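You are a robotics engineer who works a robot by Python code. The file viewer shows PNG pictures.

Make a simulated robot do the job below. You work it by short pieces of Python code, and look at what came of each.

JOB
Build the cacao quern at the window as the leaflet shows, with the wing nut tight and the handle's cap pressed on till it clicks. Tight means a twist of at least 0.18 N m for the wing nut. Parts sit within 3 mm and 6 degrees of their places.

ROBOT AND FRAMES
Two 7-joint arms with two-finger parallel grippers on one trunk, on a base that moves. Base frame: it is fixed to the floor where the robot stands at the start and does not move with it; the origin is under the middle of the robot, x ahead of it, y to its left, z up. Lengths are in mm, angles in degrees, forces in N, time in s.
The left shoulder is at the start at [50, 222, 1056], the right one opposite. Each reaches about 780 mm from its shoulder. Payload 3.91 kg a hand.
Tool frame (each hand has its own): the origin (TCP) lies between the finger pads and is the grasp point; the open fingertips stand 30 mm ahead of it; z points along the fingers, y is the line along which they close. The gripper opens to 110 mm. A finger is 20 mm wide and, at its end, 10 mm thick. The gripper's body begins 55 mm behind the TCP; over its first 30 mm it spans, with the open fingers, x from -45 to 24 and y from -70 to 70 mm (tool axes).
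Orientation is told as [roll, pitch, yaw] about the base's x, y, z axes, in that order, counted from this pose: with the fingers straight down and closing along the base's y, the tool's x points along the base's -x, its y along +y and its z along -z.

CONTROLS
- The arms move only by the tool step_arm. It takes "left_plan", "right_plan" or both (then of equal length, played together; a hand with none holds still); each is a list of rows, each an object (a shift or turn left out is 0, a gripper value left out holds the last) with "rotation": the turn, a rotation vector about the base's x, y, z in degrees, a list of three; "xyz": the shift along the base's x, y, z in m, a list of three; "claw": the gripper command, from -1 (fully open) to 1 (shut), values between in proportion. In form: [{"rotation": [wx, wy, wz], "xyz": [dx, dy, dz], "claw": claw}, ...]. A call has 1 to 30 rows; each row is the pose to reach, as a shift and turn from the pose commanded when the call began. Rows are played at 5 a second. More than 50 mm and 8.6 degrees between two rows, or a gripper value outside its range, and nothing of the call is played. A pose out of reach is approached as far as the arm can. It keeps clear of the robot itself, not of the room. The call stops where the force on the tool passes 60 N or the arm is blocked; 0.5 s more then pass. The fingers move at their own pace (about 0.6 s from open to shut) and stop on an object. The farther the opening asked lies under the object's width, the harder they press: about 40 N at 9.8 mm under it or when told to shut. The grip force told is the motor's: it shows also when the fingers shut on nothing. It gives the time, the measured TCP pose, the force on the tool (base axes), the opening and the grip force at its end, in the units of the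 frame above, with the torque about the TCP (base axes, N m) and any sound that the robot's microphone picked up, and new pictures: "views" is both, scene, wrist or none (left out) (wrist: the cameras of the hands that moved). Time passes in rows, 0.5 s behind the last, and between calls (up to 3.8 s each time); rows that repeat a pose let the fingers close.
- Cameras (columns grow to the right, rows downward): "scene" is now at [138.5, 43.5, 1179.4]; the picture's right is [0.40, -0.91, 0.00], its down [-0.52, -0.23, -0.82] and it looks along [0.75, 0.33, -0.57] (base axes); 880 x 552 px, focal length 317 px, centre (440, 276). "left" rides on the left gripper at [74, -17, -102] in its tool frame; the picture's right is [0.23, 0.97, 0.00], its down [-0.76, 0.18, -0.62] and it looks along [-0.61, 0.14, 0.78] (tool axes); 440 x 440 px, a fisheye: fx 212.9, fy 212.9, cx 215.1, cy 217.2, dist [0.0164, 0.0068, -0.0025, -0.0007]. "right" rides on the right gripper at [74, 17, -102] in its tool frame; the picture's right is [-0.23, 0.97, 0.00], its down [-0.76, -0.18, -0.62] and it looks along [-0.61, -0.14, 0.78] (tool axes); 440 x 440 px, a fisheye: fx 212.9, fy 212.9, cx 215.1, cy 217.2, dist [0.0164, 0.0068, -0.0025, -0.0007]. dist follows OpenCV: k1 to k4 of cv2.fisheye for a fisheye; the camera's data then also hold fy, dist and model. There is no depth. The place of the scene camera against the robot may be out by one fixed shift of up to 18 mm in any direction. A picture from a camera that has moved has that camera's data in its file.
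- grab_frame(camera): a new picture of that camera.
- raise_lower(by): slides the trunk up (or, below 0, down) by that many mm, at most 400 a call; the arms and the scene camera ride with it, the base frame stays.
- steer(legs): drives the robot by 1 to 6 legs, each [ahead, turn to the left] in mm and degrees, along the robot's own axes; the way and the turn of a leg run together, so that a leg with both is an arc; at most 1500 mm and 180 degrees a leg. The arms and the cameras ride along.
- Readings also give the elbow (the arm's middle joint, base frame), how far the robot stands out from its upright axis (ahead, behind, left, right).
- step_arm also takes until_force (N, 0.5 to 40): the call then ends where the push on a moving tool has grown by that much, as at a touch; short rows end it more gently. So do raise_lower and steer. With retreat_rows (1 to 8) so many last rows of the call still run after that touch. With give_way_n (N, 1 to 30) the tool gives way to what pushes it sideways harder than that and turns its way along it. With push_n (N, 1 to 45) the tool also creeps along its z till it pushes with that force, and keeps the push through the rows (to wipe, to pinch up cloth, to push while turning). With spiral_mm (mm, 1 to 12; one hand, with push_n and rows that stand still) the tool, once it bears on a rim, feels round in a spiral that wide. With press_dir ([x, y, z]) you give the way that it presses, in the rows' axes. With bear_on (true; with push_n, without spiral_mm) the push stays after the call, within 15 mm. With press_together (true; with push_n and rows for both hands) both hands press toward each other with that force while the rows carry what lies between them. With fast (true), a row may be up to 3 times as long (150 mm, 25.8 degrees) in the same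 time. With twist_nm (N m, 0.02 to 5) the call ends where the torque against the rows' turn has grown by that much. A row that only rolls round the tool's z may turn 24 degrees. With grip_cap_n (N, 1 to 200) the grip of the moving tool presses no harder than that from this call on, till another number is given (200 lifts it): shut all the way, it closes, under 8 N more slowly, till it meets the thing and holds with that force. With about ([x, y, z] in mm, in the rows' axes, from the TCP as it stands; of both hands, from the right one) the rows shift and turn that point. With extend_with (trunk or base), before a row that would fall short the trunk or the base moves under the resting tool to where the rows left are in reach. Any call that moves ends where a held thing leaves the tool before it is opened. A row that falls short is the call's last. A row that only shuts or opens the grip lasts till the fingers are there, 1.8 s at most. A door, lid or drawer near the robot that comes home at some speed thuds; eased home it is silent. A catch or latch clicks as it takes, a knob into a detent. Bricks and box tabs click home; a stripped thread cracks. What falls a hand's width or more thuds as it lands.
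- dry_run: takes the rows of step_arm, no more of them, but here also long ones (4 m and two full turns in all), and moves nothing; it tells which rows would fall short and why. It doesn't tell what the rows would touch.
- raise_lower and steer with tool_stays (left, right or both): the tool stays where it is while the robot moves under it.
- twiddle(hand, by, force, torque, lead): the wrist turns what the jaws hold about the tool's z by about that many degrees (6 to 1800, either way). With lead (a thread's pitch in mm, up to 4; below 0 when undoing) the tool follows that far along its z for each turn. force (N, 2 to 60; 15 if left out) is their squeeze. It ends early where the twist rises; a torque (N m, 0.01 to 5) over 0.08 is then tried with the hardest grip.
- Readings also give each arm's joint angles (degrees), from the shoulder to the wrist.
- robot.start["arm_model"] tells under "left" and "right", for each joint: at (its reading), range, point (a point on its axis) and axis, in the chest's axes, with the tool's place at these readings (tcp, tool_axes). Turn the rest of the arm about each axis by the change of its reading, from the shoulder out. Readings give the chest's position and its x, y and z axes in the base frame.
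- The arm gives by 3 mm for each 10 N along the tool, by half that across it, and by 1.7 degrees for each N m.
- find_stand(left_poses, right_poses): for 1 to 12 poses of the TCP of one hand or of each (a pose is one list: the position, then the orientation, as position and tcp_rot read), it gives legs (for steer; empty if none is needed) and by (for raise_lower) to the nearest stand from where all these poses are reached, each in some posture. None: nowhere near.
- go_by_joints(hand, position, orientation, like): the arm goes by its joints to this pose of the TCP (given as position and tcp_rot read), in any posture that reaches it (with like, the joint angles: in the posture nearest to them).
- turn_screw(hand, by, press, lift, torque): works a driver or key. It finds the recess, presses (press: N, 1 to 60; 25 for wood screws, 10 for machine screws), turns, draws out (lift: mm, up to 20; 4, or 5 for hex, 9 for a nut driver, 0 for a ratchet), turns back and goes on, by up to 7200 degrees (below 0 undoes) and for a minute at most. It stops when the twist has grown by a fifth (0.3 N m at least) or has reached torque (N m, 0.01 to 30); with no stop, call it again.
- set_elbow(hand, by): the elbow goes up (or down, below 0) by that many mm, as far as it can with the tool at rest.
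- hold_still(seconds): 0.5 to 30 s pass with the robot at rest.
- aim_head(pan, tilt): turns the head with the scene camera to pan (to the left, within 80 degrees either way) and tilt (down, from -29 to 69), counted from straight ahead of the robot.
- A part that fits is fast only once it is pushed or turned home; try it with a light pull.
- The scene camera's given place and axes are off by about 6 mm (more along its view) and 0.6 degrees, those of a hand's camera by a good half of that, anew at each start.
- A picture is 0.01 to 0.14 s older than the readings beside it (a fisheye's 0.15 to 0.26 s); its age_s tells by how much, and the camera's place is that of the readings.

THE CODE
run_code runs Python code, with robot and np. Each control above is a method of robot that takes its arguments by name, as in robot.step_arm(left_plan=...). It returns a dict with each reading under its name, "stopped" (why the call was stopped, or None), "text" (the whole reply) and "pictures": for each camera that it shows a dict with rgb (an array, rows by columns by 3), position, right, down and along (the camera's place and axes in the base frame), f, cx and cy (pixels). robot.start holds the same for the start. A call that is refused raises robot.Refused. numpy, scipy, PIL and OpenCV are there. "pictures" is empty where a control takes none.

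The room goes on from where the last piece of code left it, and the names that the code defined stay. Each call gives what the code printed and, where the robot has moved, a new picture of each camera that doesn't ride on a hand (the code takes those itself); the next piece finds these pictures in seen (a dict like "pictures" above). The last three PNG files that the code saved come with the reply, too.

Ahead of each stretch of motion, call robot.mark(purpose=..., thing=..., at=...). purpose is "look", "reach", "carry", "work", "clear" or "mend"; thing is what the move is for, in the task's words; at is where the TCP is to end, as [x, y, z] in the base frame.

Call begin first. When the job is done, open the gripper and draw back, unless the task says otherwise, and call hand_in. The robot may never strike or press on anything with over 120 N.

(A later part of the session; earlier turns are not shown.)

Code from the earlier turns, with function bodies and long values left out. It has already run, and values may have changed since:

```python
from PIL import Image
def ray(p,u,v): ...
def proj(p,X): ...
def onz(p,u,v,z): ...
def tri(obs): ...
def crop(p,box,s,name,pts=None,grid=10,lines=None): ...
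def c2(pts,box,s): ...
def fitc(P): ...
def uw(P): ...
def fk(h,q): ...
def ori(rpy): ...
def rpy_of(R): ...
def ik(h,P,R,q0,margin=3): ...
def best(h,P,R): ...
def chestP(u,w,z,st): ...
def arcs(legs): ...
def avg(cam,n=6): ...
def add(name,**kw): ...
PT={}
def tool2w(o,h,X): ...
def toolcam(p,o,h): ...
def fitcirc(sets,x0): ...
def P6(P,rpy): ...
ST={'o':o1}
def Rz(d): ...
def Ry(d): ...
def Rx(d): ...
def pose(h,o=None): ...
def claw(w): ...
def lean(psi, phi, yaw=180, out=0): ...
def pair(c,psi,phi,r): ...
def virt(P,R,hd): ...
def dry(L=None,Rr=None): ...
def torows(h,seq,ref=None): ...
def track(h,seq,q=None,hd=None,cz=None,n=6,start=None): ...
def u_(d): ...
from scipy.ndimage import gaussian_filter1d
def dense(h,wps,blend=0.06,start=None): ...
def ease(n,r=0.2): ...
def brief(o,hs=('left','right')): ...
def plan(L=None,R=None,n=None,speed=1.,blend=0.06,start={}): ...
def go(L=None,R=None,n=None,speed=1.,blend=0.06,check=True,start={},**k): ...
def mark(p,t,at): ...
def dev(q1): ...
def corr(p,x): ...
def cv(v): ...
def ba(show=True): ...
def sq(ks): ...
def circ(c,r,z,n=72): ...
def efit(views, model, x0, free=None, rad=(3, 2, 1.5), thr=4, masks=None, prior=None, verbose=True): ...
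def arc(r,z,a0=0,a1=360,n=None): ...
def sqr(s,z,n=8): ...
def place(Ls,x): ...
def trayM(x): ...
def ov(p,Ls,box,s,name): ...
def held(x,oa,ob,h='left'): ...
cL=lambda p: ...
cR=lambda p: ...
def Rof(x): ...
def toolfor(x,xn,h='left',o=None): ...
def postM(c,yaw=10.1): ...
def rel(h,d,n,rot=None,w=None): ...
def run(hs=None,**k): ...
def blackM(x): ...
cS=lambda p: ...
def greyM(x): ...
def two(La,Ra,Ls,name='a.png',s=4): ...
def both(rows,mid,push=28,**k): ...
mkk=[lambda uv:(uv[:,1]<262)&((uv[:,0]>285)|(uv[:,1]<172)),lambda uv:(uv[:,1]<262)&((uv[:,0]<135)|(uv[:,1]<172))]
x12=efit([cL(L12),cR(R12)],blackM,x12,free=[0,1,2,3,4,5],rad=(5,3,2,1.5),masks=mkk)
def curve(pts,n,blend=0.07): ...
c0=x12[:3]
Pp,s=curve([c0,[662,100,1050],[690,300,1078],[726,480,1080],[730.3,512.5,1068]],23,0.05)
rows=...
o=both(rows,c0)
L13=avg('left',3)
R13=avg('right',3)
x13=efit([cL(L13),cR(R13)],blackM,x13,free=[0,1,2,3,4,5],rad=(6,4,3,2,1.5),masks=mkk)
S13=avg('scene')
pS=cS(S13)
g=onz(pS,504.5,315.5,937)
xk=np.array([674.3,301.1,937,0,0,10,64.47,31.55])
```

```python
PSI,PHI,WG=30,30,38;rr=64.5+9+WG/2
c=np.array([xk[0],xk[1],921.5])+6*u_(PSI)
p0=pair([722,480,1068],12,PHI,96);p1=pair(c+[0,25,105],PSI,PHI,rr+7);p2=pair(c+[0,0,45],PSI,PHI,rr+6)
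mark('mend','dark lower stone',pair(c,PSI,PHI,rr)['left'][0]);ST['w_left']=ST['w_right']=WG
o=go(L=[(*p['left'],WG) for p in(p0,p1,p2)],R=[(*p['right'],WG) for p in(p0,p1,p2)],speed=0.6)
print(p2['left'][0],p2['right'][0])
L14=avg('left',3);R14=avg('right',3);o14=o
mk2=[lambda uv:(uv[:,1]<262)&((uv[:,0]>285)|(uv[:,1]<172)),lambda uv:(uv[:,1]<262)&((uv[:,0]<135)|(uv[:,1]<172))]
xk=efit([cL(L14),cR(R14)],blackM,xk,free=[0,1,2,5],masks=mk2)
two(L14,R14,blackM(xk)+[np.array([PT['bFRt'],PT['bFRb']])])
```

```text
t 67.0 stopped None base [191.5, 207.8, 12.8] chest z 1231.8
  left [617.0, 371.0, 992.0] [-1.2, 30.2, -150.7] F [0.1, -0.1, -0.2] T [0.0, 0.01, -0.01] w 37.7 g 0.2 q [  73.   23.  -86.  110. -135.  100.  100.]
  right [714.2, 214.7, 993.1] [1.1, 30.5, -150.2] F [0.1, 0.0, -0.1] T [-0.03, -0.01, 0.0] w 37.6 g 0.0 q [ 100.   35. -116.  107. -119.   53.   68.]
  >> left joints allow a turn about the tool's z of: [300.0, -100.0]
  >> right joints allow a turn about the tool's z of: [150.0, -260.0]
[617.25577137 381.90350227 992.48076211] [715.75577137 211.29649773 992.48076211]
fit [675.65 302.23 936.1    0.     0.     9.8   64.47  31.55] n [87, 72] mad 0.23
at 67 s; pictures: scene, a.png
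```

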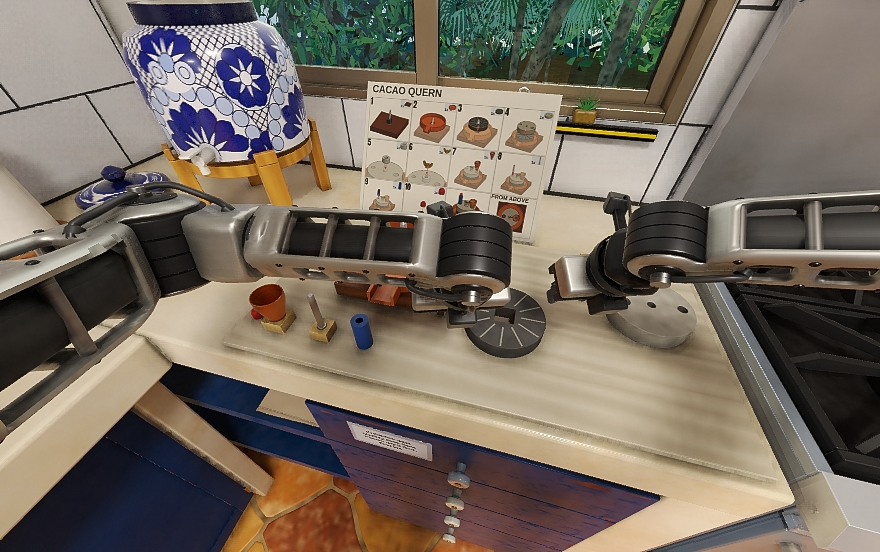

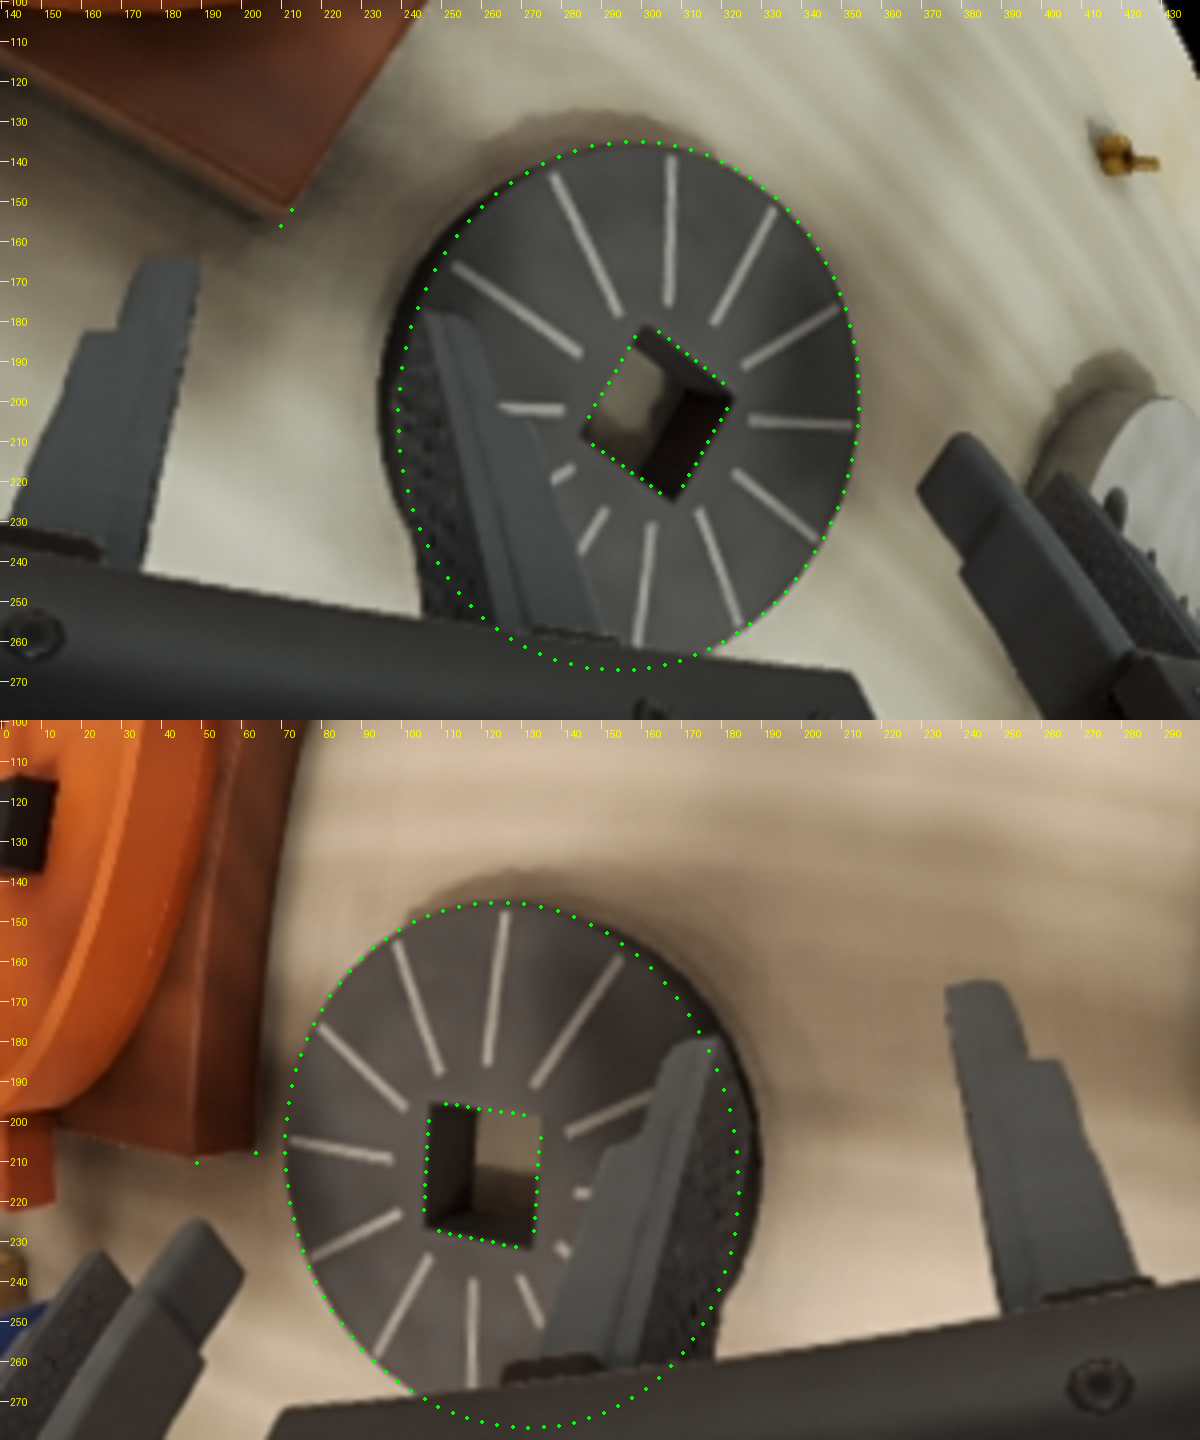

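```python
c=np.array([xk[0],xk[1],921.0])+6*u_(PSI)
p1=pair(c+[0,0,30],PSI,PHI,rr+5);p2=pair(c,PSI,PHI,rr+4)
o=go(L=[p1['left'],p2['left']],R=[p1['right'],p2['right']],n=8,blend=0.04)
print(p2['left'][0],p2['right'][0])
ok=max(np.linalg.norm(o[h+'_ft_force']) for h in('left','right'))<3 and max(np.linalg.norm(o[h+'_position']-p2[h][0]) for h in p2)<4
if ok:
    mid=np.array([xk[0],xk[1],930])
    o=both([{'xyz':[0,0,0]}]*5,mid,push=34)
    o=both([{'xyz':[0,0,z/1000]} for z in(2,7,15,25,34,40)],mid,push=34)
    L15=avg('left',3);R15=avg('right',3);o15=o
    x15=xk.copy();x15[2]+=37
    x15=efit([cL(L15),cR(R15)],blackM,x15,free=[0,1,2,3,4,5],rad=(5,3,2,1.5),masks=mk2)
    two(L15,R15,blackM(x15))
```

```text
t 69.1 stopped None base [191.5, 207.8, 12.8] chest z 1234.5
  left [620.7, 382.0, 947.7] [-0.2, 30.0, -150.2] F [-0.1, -0.1, 0.1] T [-0.02, 0.01, 0.01] w 37.7 g 0.1 q [  68.   24.  -90.  107. -141.   93.  100.]
  right [717.4, 214.6, 945.9] [0.0, 29.8, -150.2] F [-0.5, -0.2, 0.6] T [0.02, -0.01, 0.03] w 37.6 g 0.2 q [  93.   34. -118.  102. -124.   48.   69.]
  >> left joints allow a turn about the tool's z of: [300.0, -90.0]
  >> right joints allow a turn about the tool's z of: [160.0, -260.0]
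[619.6059238  381.29715012 946.98076211] [716.1059238  214.15424719 946.98076211]
t 70.4 stopped None base [191.5, 207.8, 12.8] chest z 1233.5
  left [625.4, 374.2, 948.7] [-2.3, 30.0, -150.1] F [-20.1, 27.5, 9.0] T [0.31, 0.22, 0.08] w 33.4 g 0.1 q [  69.   21.  -90.  104. -140.   96.  100.]
  right [713.3, 219.0, 947.9] [2.3, 29.8, -150.9] F [13.7, -27.4, 1.6] T [-0.36, -0.26, -0.28] w 34.0 g 0.1 q [  93.   32. -118.  102. -126.   52.   72.]
  >> left joints allow a turn about the tool's z of: [300.0, -90.0]
  >> right joints allow a turn about the tool's z of: [150.0, -260.0]
t 72.0 stopped None base [191.5, 207.8, 12.8] chest z 1233.2
  left [627.0, 373.8, 984.3] [-3.3, 29.6, -150.1] F [-18.0, 28.8, -3.3] T [0.53, 0.36, 0.15] w 33.4 g 0.0 q [  72.   21.  -87.  106. -136.  100.   99.]
  right [714.7, 219.6, 983.0] [2.9, 29.5, -151.1] F [18.1, -29.6, -3.3] T [-0.67, -0.33, -0.4] w 33.5 g 0.1 q [  97.   33. -115.  105. -120.   56.   70.]
  >> left joints allow a turn about the tool's z of: [290.0, -90.0]
  >> right joints allow a turn about the tool's z of: [150.0, -260.0]
fit [679.63 301.93 971.77  -1.53  -0.36  10.02  64.47  31.55] n [71, 70] mad 0.24
at 72 s; pictures: scene, a.png
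```

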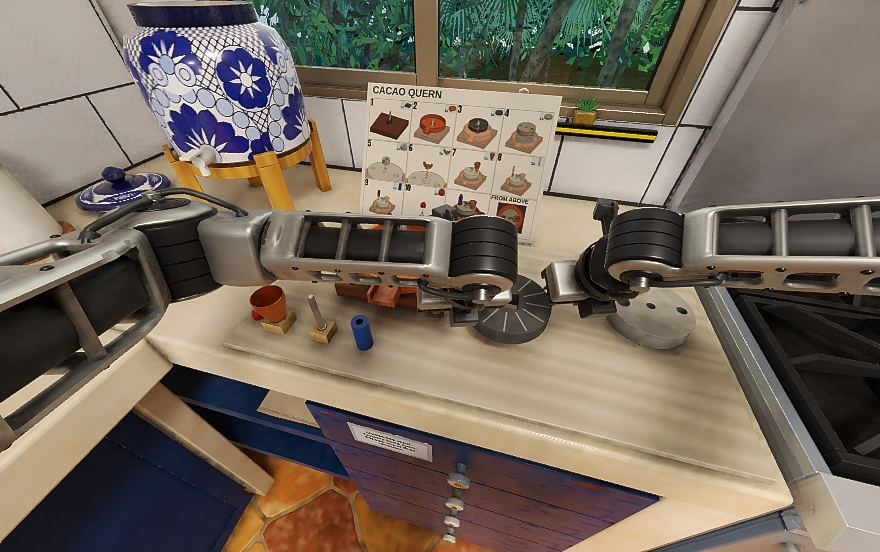

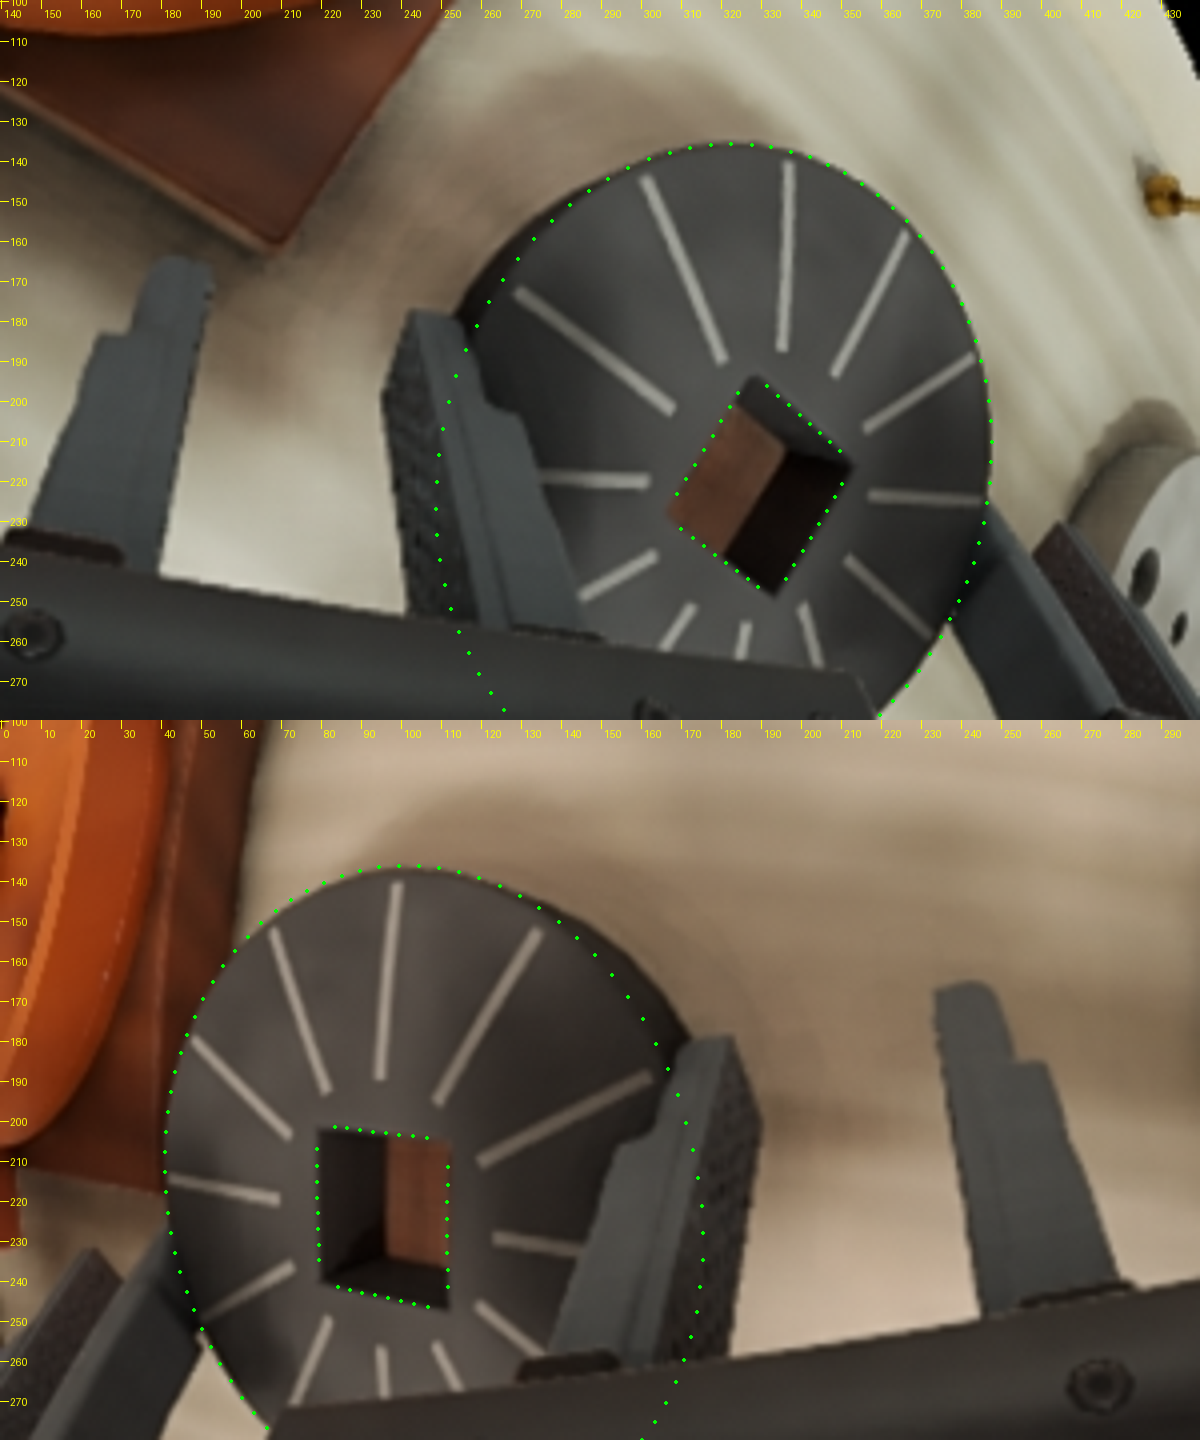

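```python
def relz(x,o): return (x[:3]-(np.array(o['left_position'])+o['right_position'])/2).round(1)
def carry2(x,pts,n,rot=(0,0,0),push=34,model=None,masks=None,blend=0.07,**k):
    c0=np.array(x[:3]);oa=ST['o'];Pp,s=curve([c0]+list(pts),n,blend)
    rows=[{'xyz':((p-c0)/1000).tolist(),'rotation':(np.array(rot,float)*t).tolist()} for p,t in zip(Pp,s)]
    o=both(rows,c0,push=push,**k)
    return o,look2(x,oa,o,model,masks,rot)
def look2(x,oa,o,model,masks,rot=(0,0,0)):
    La=avg('left',3);Ra=avg('right',3);ST['L']=La;ST['R']=Ra
    y=np.array(x,float);y[:3]=(np.array(o['left_position'])+o['right_position'])/2+Rz(rot[2])@relz(x,oa);y[3:6]+=rot
    y=efit([cL(La),cR(Ra)],model,y,free=[0,1,2,3,4,5],rad=(5,3,2,1.5),masks=masks);print('in hands',relz(x,oa),'->',relz(y,o));return y
o,x16=carry2(x15,[[682,312,1030],[692,350,1068]],9,rot=(1.0,0.3,0),model=blackM,masks=mk2)
if abs(relz(x16,o)[2]-relz(x15,o15)[2])<2 and np.linalg.norm(np.array(o['left_position'])-o['right_position'])>172:
    o,x17=carry2(x16,[[722,470,1073],[730.3,512.5,1066]],13,model=blackM,masks=mk2)
    two(ST['L'],ST['R'],blackM(x17)+[arc(4,1031.5,n=12)+[730.3,512.5,0]])
```

```text
t 74.3 stopped None base [191.6, 207.7, 12.8] chest z 1233.2
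  left [640.4, 422.3, 1082.0] [-4.0, 29.5, -150.6] F [-17.6, 28.7, -2.6] T [0.6, 0.27, 0.17] w 33.4 g 0.0 q [  81.   28.  -77.  108. -125.  106.   90.]
  right [727.9, 267.4, 1077.3] [1.5, 29.2, -151.7] F [17.2, -28.2, -4.5] T [-0.63, -0.21, -0.37] w 33.4 g 0.0 q [ 104.   26. -107.   98. -105.   64.   62.]
  >> left joints allow a turn about the tool's z of: [270.0, -90.0]
  >> right joints allow a turn about the tool's z of: [150.0, -230.0]
fit [ 690.24  349.75 1067.97    0.12   -0.05    9.64   64.47   31.55] n [44, 65] mad 0.19
in hands [  8.8   5.2 -11.9] -> [  6.1   4.9 -11.7]
t 77.4 stopped None base [191.5, 207.7, 12.8] chest z 1233.2
  left [680.2, 585.9, 1079.8] [-3.6, 29.5, -150.1] F [-14.4, 25.2, -4.8] T [0.56, 0.26, 0.18] w 33.8 g 0.0 q [  80.   46.  -74.   97. -125.   90.   65.]
  right [769.3, 430.5, 1076.7] [1.3, 29.4, -151.3] F [13.6, -26.1, -3.5] T [-0.53, -0.17, -0.03] w 33.9 g 0.0 q [  97.   -8. -102.   49.  -99.   64.   46.]
  >> left joints allow a turn about the tool's z of: [240.0, -130.0]
  >> right joints allow a turn about the tool's z of: [130.0, -210.0]
fit [ 732.13  513.44 1068.26   -0.61    1.33   10.13   64.47   31.55] n [68, 34] mad 0.19
in hands [  6.1   4.9 -11.7] -> [  7.4   5.2 -10. ]
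at 77 s; pictures: scene, a.png
```

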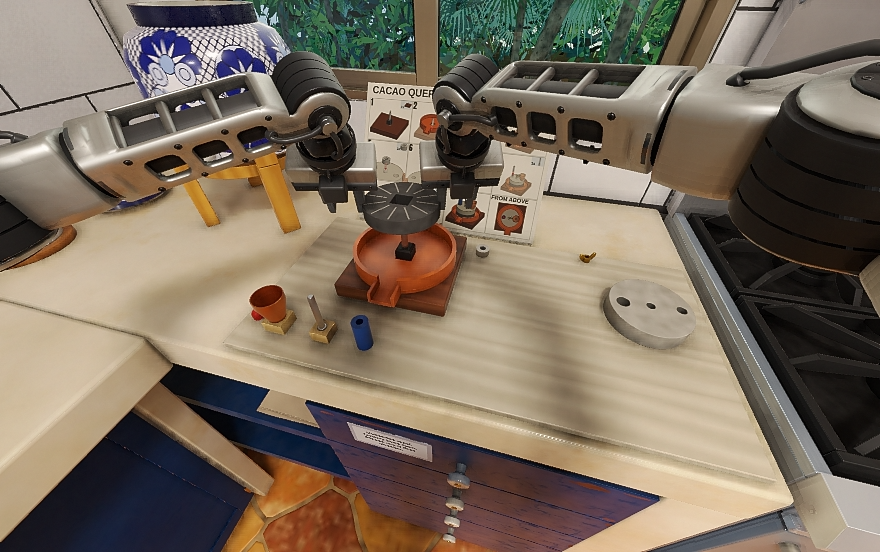

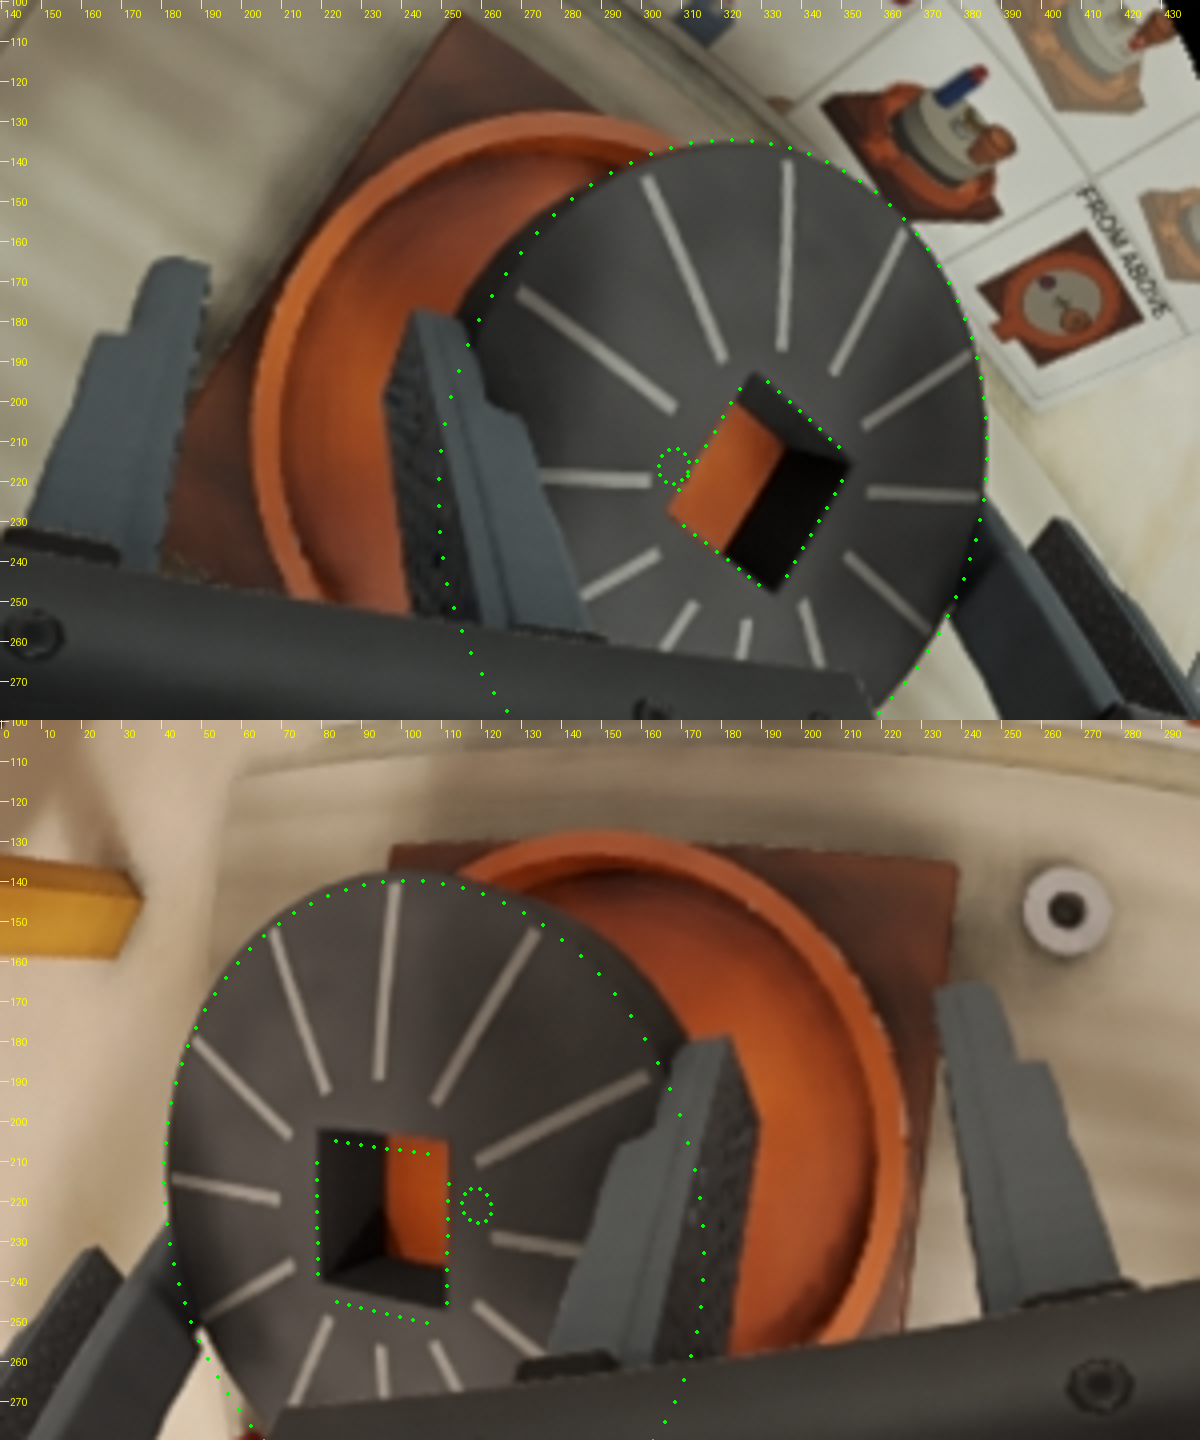

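```python
def each(La,Ra,model,x,masks,free=[0,1,2,3,4,5],rad=(5,3,2,1.5)):
    return [efit([p],model,x,free=free,rad=rad,masks=[m]) for p,m in((cL(La),masks[0]),(cR(Ra),masks[1]))]
xs=each(ST['L'],ST['R'],blackM,x17,mk2);x17=np.mean(xs,0)
c0=x17[:3];Pp,s=curve([c0,[730.0,512.3,1045],[730.0,512.3,1002]],9)
o=both([{'xyz':((p-c0)/1000).tolist()} for p in Pp],c0,push=32)
L18=avg('left',4);R18=avg('right',4);o18=o
x18=x17.copy();x18[:3]=Pp[-1];xs=each(L18,R18,blackM,x18,mk2)
def gam(p,g=0.7): q=dict(p);q['rgb']=(255*(p['rgb']/255.)**g).astype(np.uint8);return q
a1=crop(gam(L18),(290,170,400,270),8,None);a2=crop(gam(R18),(30,170,140,270),8,None)
Image.fromarray(np.hstack([np.array(a1),np.array(a2)])).save('b.png');two(L18,R18,None)
```

```text
fit [ 732.54  512.61 1067.01    0.01    0.55   10.33   64.47   31.55] n [73] mad 0.21
fit [ 734.12  515.27 1066.29   -0.2     0.42   10.41   64.47   31.55] n [67] mad 0.17
t 79.6 stopped None base [191.5, 207.8, 12.8] chest z 1233.2
  left [677.5, 583.3, 1013.3] [-4.1, 29.4, -150.3] F [-15.7, 27.4, -3.8] T [0.52, 0.29, 0.17] w 33.6 g 0.1 q [  73.   46.  -77.   96. -130.   84.   68.]
  right [766.9, 429.7, 1010.8] [1.8, 29.6, -151.1] F [15.0, -28.0, -4.4] T [-0.54, -0.26, -0.06] w 33.7 g 0.1 q [  90.   -9. -106.   49. -103.   58.   50.]
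  >> left joints allow a turn about the tool's z of: [250.0, -130.0]
  >> right joints allow a turn about the tool's z of: [120.0, -220.0]
fit [729.42 511.61 998.87  -0.8   -0.15  10.1   64.47  31.55] n [61] mad 0.18
fit [ 728.71  513.65 1000.66   -0.6    -0.07   10.04   64.47   31.55] n [66] mad 0.06
at 80 s; pictures: scene, b.png, a.png
```

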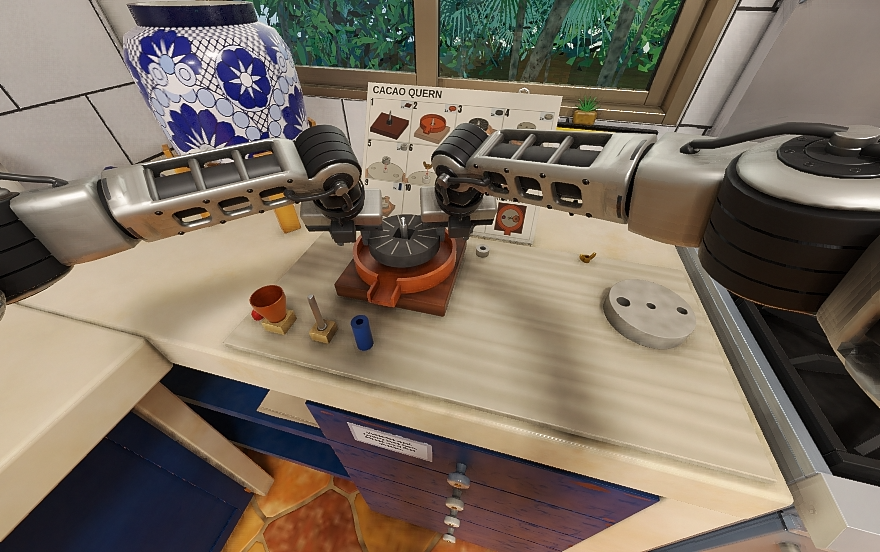

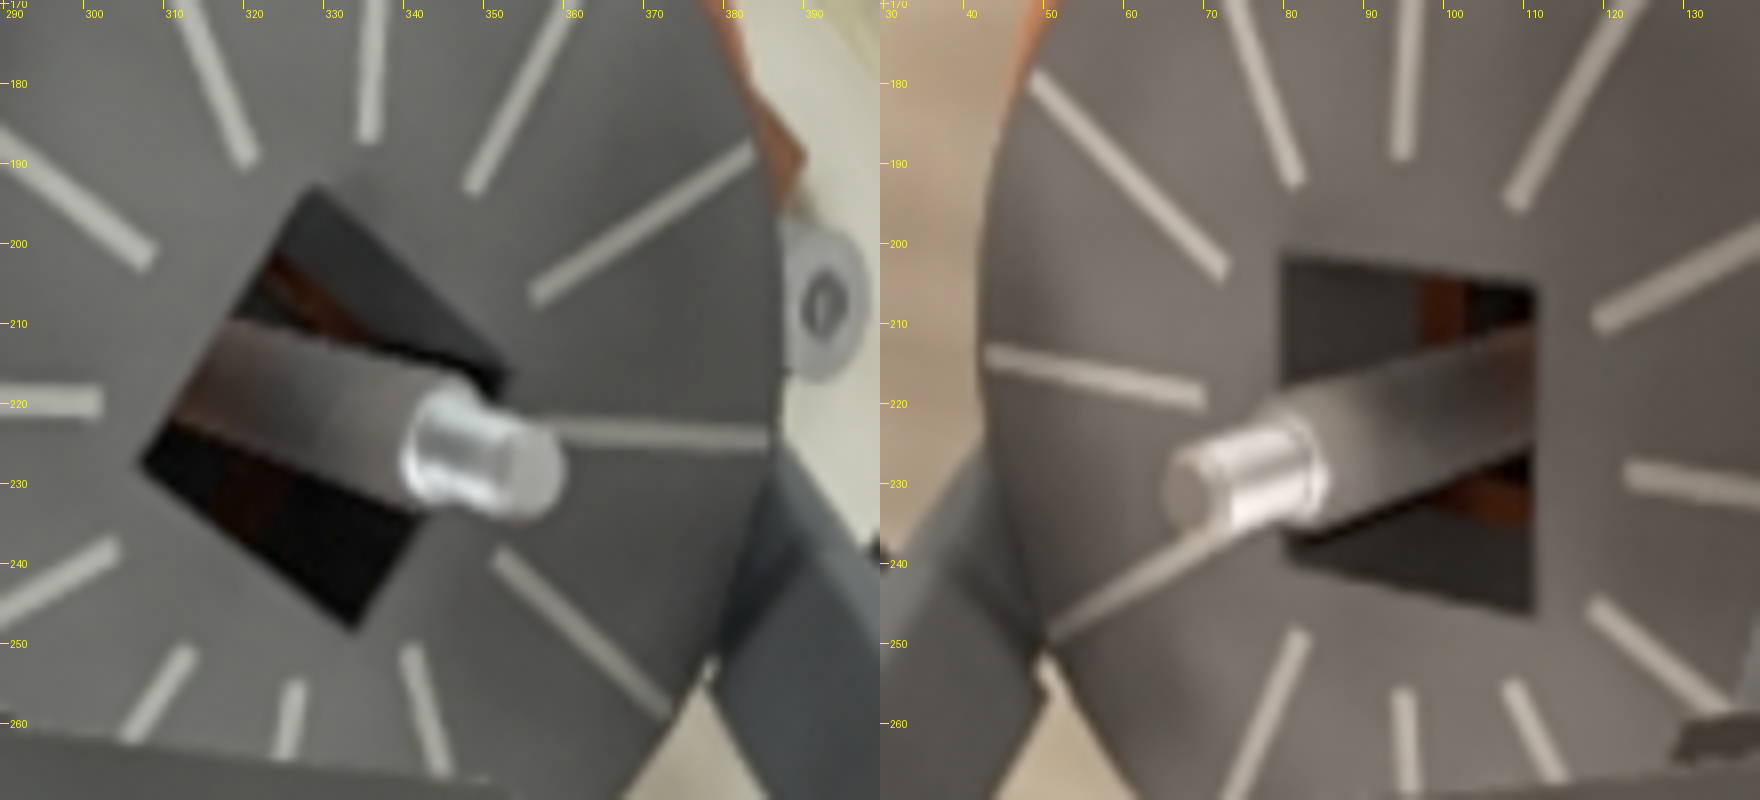

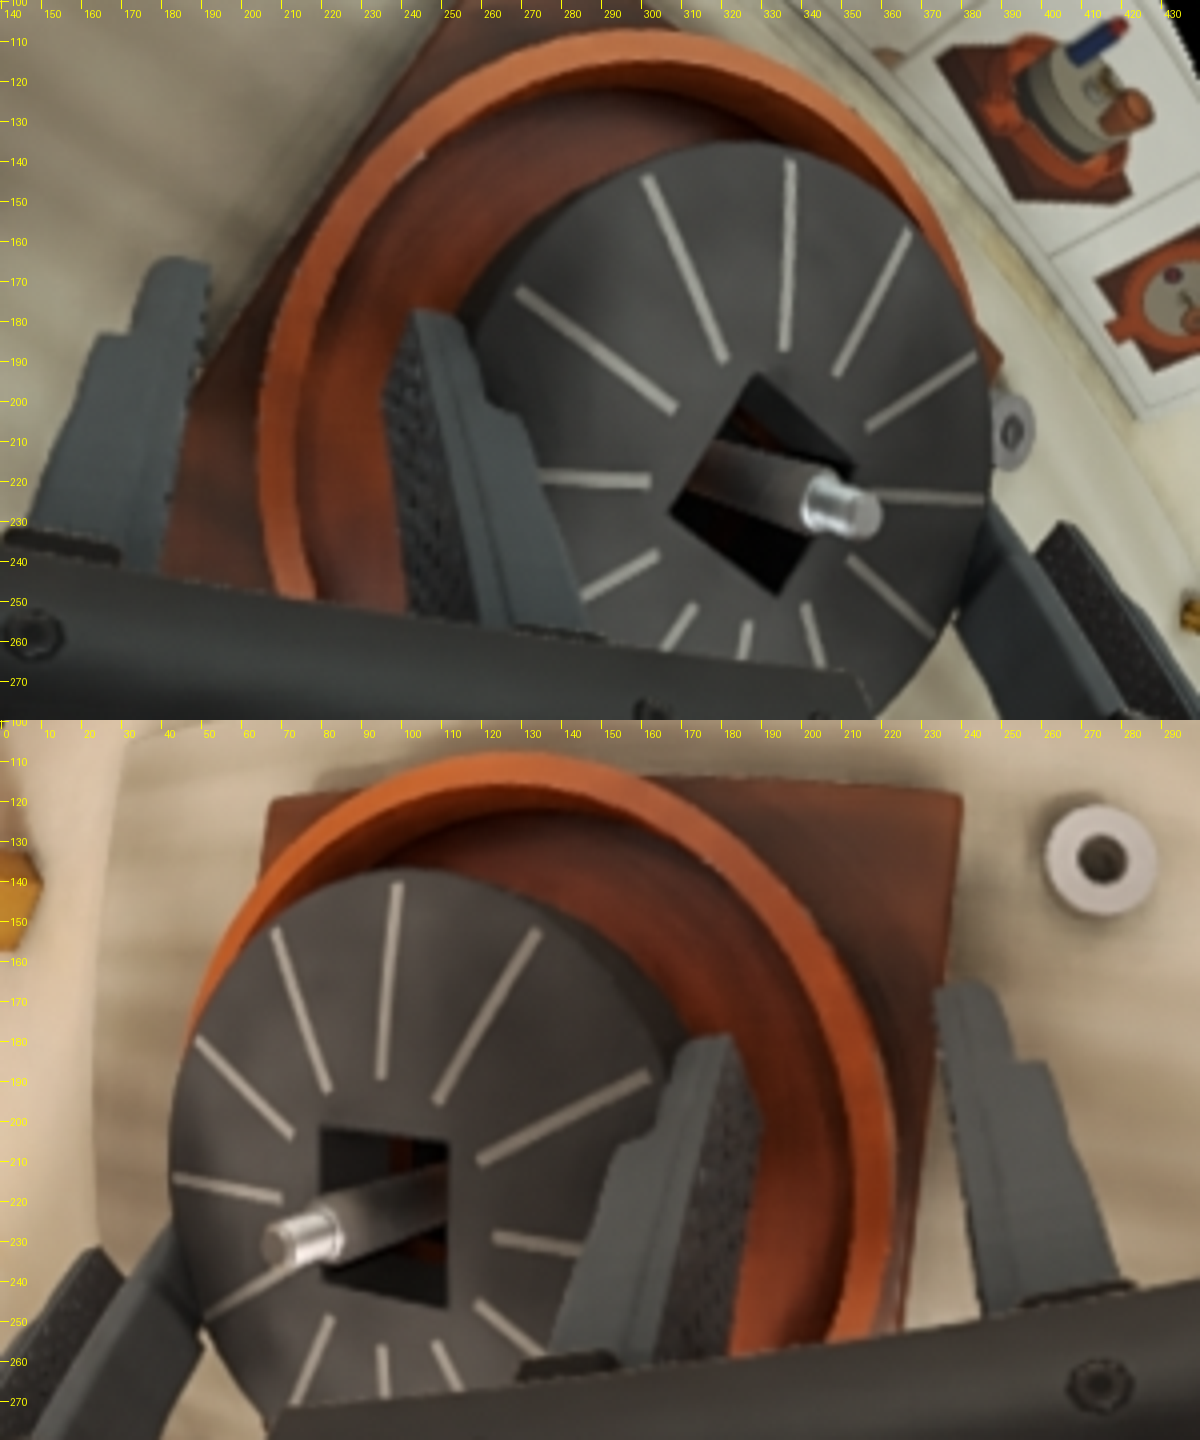

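```python
def shifted(p,d): q=dict(p);q['position']=np.array(p['position'])-d;return q
X,res=tri([(shifted(cL(L18),xs[0][:3]),*c2([(527,470)],(290,170),8)[0]),(shifted(cR(R18),xs[1][:3]),*c2([(316,492)],(30,170),8)[0])]);print(X,res)
x18=np.mean(xs,0)
if np.hypot(*X[:2])<4:
    rows=[{'xyz':[X[0]/1000,X[1]/1000,-z/1000],'rotation':[0.5,0,0]} for z in(0.5,3,6,9,12,15,18,21,24,27,29,31)]
    try: o=both(rows,x18[:3],push=30,until_force=12)
    except robot.Refused as e: print('refused',e)
```

```text
[ 0.5  0.3 28.9] [array([ 0. , -0.2]), array([0.1, 0.2])]
t 82.3 stopped None base [191.6, 207.8, 12.8] chest z 1234.4
  left [677.3, 583.9, 989.0] [-3.7, 30.0, -150.1] F [-14.3, 26.9, 6.3] T [0.17, 0.36, 0.2] w 33.6 g 0.1 q [  70.   45.  -78.   95. -133.   81.   69.]
  right [767.8, 429.9, 986.4] [0.4, 30.4, -151.6] F [15.7, -26.0, 6.8] T [-0.36, 0.11, -0.1] w 34.2 g 0.1 q [  87.   -9. -107.   48. -105.   55.   50.]
  >> left joints allow a turn about the tool's z of: [260.0, -130.0]
  >> right joints allow a turn about the tool's z of: [130.0, -220.0]
at 82 s; pictures: scene
```

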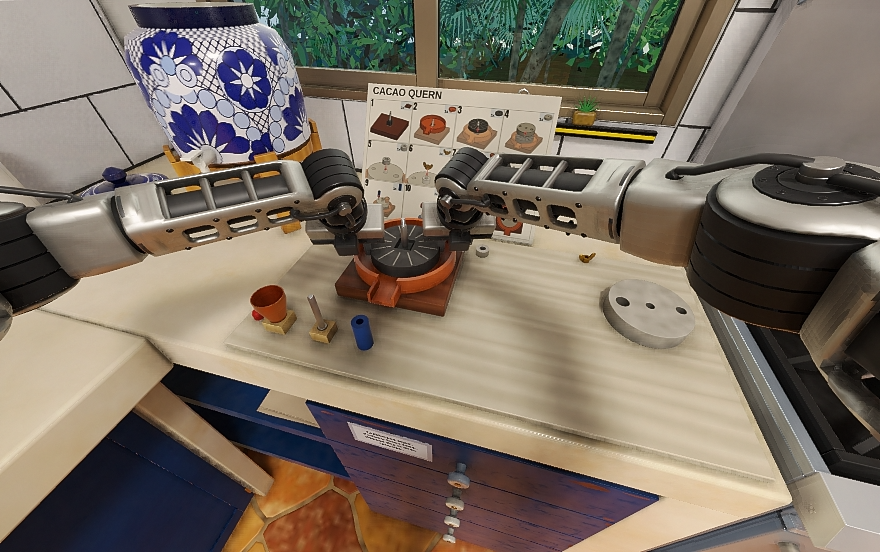

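```python
mark('clear','dark lower stone',pose('left')[0]+[0,0,80])
o=both([{'xyz':[0,0,z/1000]} for z in(1.5,3,4,4,4)],[730,512,970],push=1)
L19=avg('left',4);R19=avg('right',4);o19=o
x19=x18.copy();x19[2]=975;xs=each(L19,R19,blackM,x19,mk2,rad=(6,4,3,2,1.5))
two(gam(L19),gam(R19),None)
```

```text
t 83.6 stopped None base [191.5, 207.7, 12.8] chest z 1233.6
  left [672.8, 587.9, 991.8] [-2.0, 30.0, -150.9] F [0.2, 2.5, -0.9] T [0.03, 0.03, 0.06] w 37.3 g 0.0 q [  70.   48.  -77.   98. -132.   79.   68.]
  right [768.3, 425.8, 986.3] [-1.3, 30.4, -151.4] F [6.6, -1.5, -0.4] T [-0.06, -0.17, -0.17] w 36.8 g 0.1 q [  88.   -6. -106.   51. -105.   54.   50.]
  >> left joints allow a turn about the tool's z of: [260.0, -130.0]
  >> right joints allow a turn about the tool's z of: [130.0, -220.0]
fit [729.6  510.51 977.2   -0.63  -0.58  10.15  64.47  31.55] n [73] mad 0.14
fit [729.44 514.44 978.05   0.06   0.3    9.57  64.47  31.55] n [74] mad 0.06
at 84 s; pictures: scene, a.png
```

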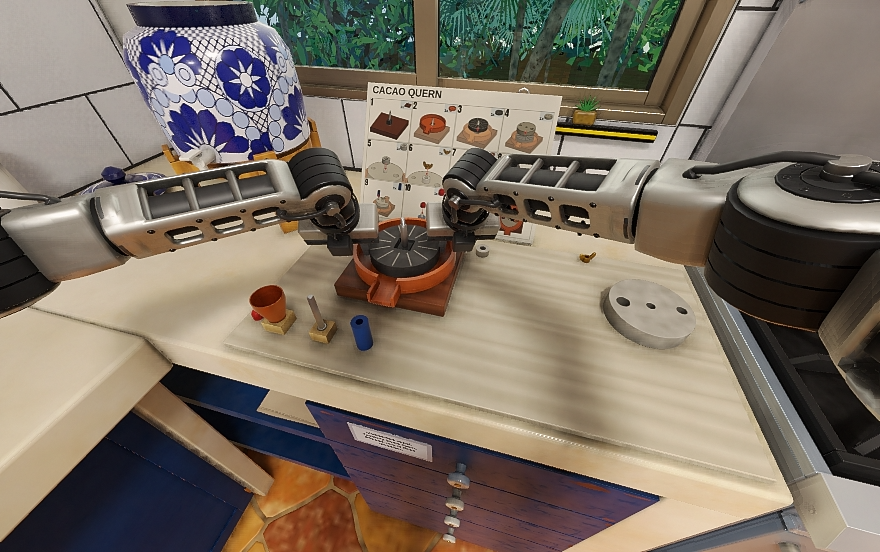

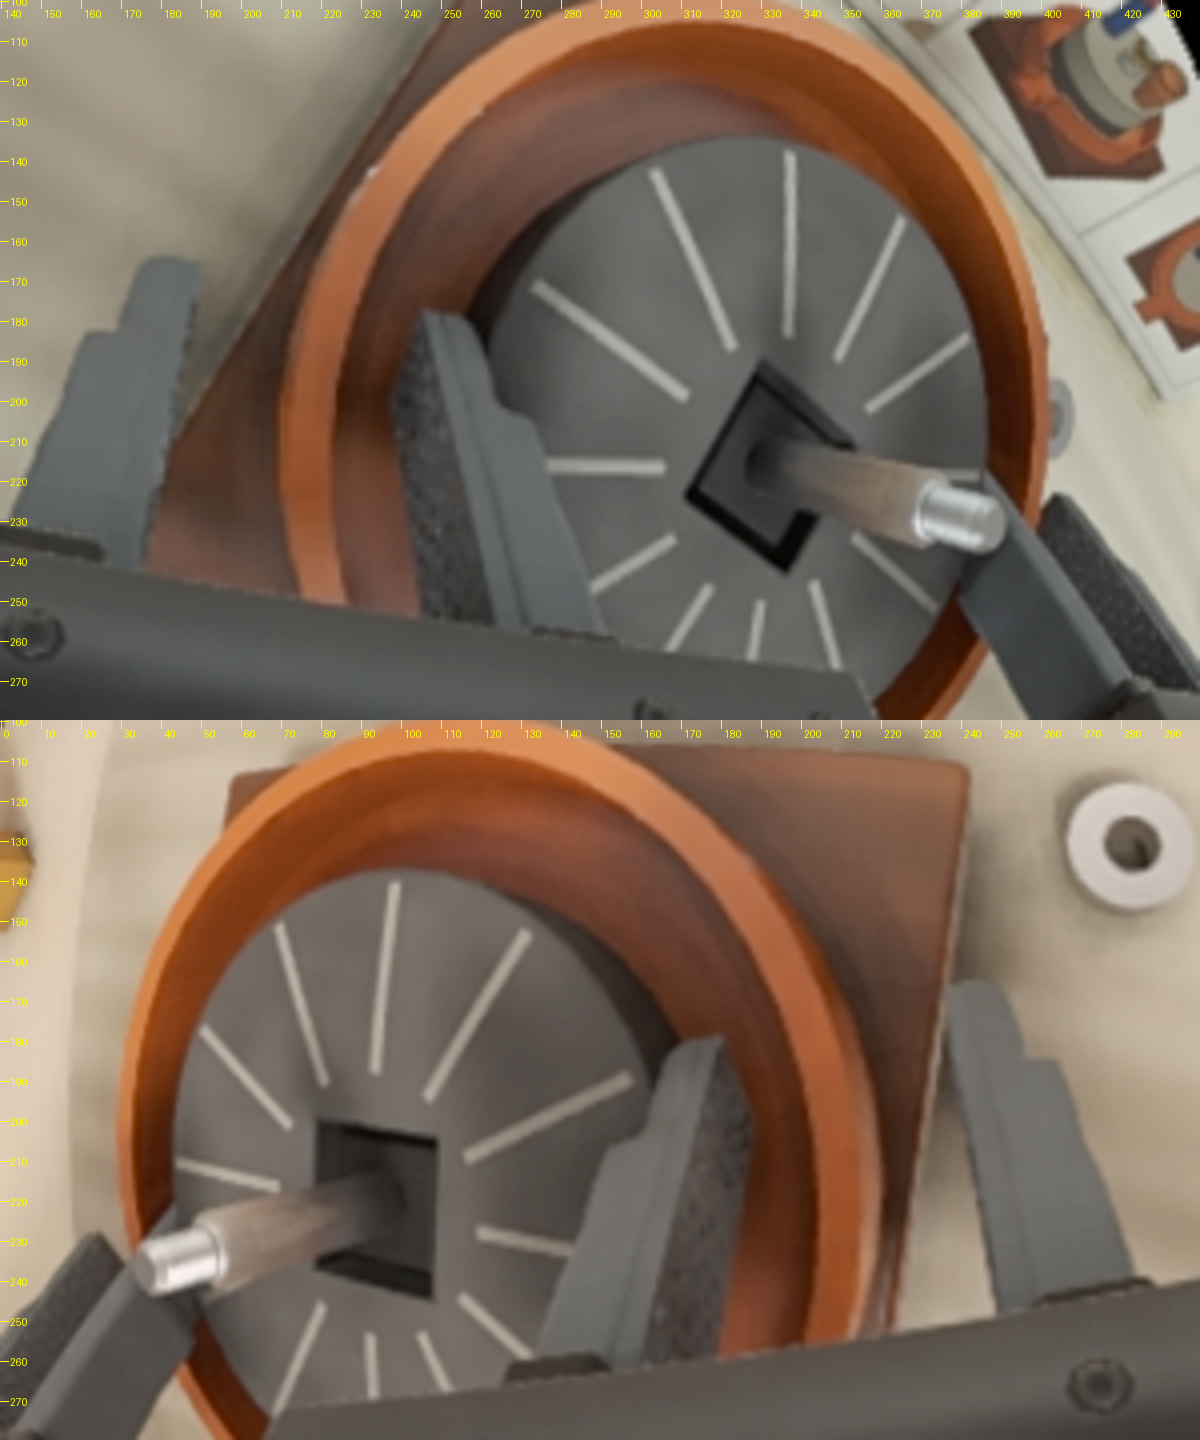

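```python
def rimM(x): return place([arc(94.66,0,14,346),arc(87.56,0,14,346)],x)
tr=each(L19,R19,rimM,[729.6,512,974,0,0,-170],[lambda uv:(uv[:,1]<235)&(uv[:,0]<400),lambda uv:(uv[:,1]<235)],free=[0,1,2],rad=(4,3,2,1.5))
print('stone top above rim',[round(a_[2]-b_[2],1) for a_,b_ in zip(xs,tr)])
up={h:(pose(h)[0]+[0,0,80],pose(h)[1]) for h in('left','right')}
for phi in(30,40):
  for psi in(-45,-30,-15,45,60,75):
    seq={h:[up[h]] for h in up}
    for c,ps in(([730,512,1050],(psi+30)/2),([730,512,1050],psi),([730,512,985],psi)):
        pp=pair(c,ps,phi,92)
        for h in pp: seq[h].append(pp[h])
    print('post',psi,phi,dry(seq['left'],seq['right'])[:110])
  for psi in(-25,-15,0,30,45,60):
    seq={h:[up[h]] for h in up}
    for c,ps in(([730,300,1050],(psi+30)/2),([794,88,1020],psi),([794,88,922],psi)):
        pp=pair(c,ps,phi,92)
        for h in pp: seq[h].append(pp[h])
    print('grey',psi,phi,dry(seq['left'],seq['right'])[:110])
```

```text
fit [ 730.13  511.28  975.18    0.      0.   -170.  ] n [85] mad 0.01
fit [ 730.6   514.48  974.39    0.      0.   -170.  ] n [95] mad 0.03
stone top above rim [np.float64(2.0), np.float64(3.7)]
post -45 30 right hand would fall short: row 3, 4 (row 3: joint 2 at its end (1 is at the shoulder); short by 34.0 mm and 
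post -30 30 right hand would fall short: row 3, 4 (row 3: joint 2 at its end (1 is at the shoulder); short by 6.0 mm and 4
post -15 30 every row is in reach
post 45 30 every row is in reach
post 60 30 right hand would fall short: row 4 (row 4: joint 2 at its end (1 is at the shoulder); short by 43.0 mm and 0.0
post 75 30 right hand would fall short: row 3, 4 (row 3: the arm is stretched; short by 26.0 mm and 14.0 degrees; no clea
grey -25 30 left hand would fall short: row 4 (row 4: joint 2 at its end (1 is at the shoulder); short by 61.0 mm and 0.0 
grey -15 30 every row is in reach
grey 0 30 every row is in reach
grey 30 30 left hand would fall short: row 3, 4 (row 3: joint 2 at its end (1 is at the shoulder); short by 15.0 mm and 0
grey 45 30 left hand would fall short: row 3, 4 (row 3: joint 2 at its end (1 is at the shoulder); short by 45.0 mm and 1
grey 60 30 left hand would fall short: row 3, 4 (row 3: joint 2 at its end (1 is at the shoulder); short by 77.0 mm and 5
post -45 40 right hand would fall short: row 3, 4 (row 3: joint 2 at its end (1 is at the shoulder); short by 37.0 mm and 
post -30 40 right hand would fall short: row 3, 4 (row 3: joint 2 at its end (1 is at the shoulder); short by 12.0 mm and 
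post -15 40 every row is in reach
post 45 40 every row is in reach
post 60 40 every row is in reach
post 75 40 right hand would fall short: row 3, 4 (row 3: the arm is stretched; short by 7.0 mm and 5.0 degrees; no clear 
grey -25 40 every row is in reach
grey -15 40 every row is in reach
grey 0 40 every row is in reach
grey 30 40 left hand would fall short: row 3, 4 (row 3: joint 2 at its end (1 is at the shoulder); short by 14.0 mm and 0
grey 45 40 left hand would fall short: row 3, 4 (row 3: joint 2 at its end (1 is at the shoulder); short by 52.0 mm and 2
grey 60 40 left hand would fall short: row 3, 4 (row 3: joint 2 at its end (1 is at the shoulder); short by 91.0 mm and 6
at 84 s; pictures: scene
```

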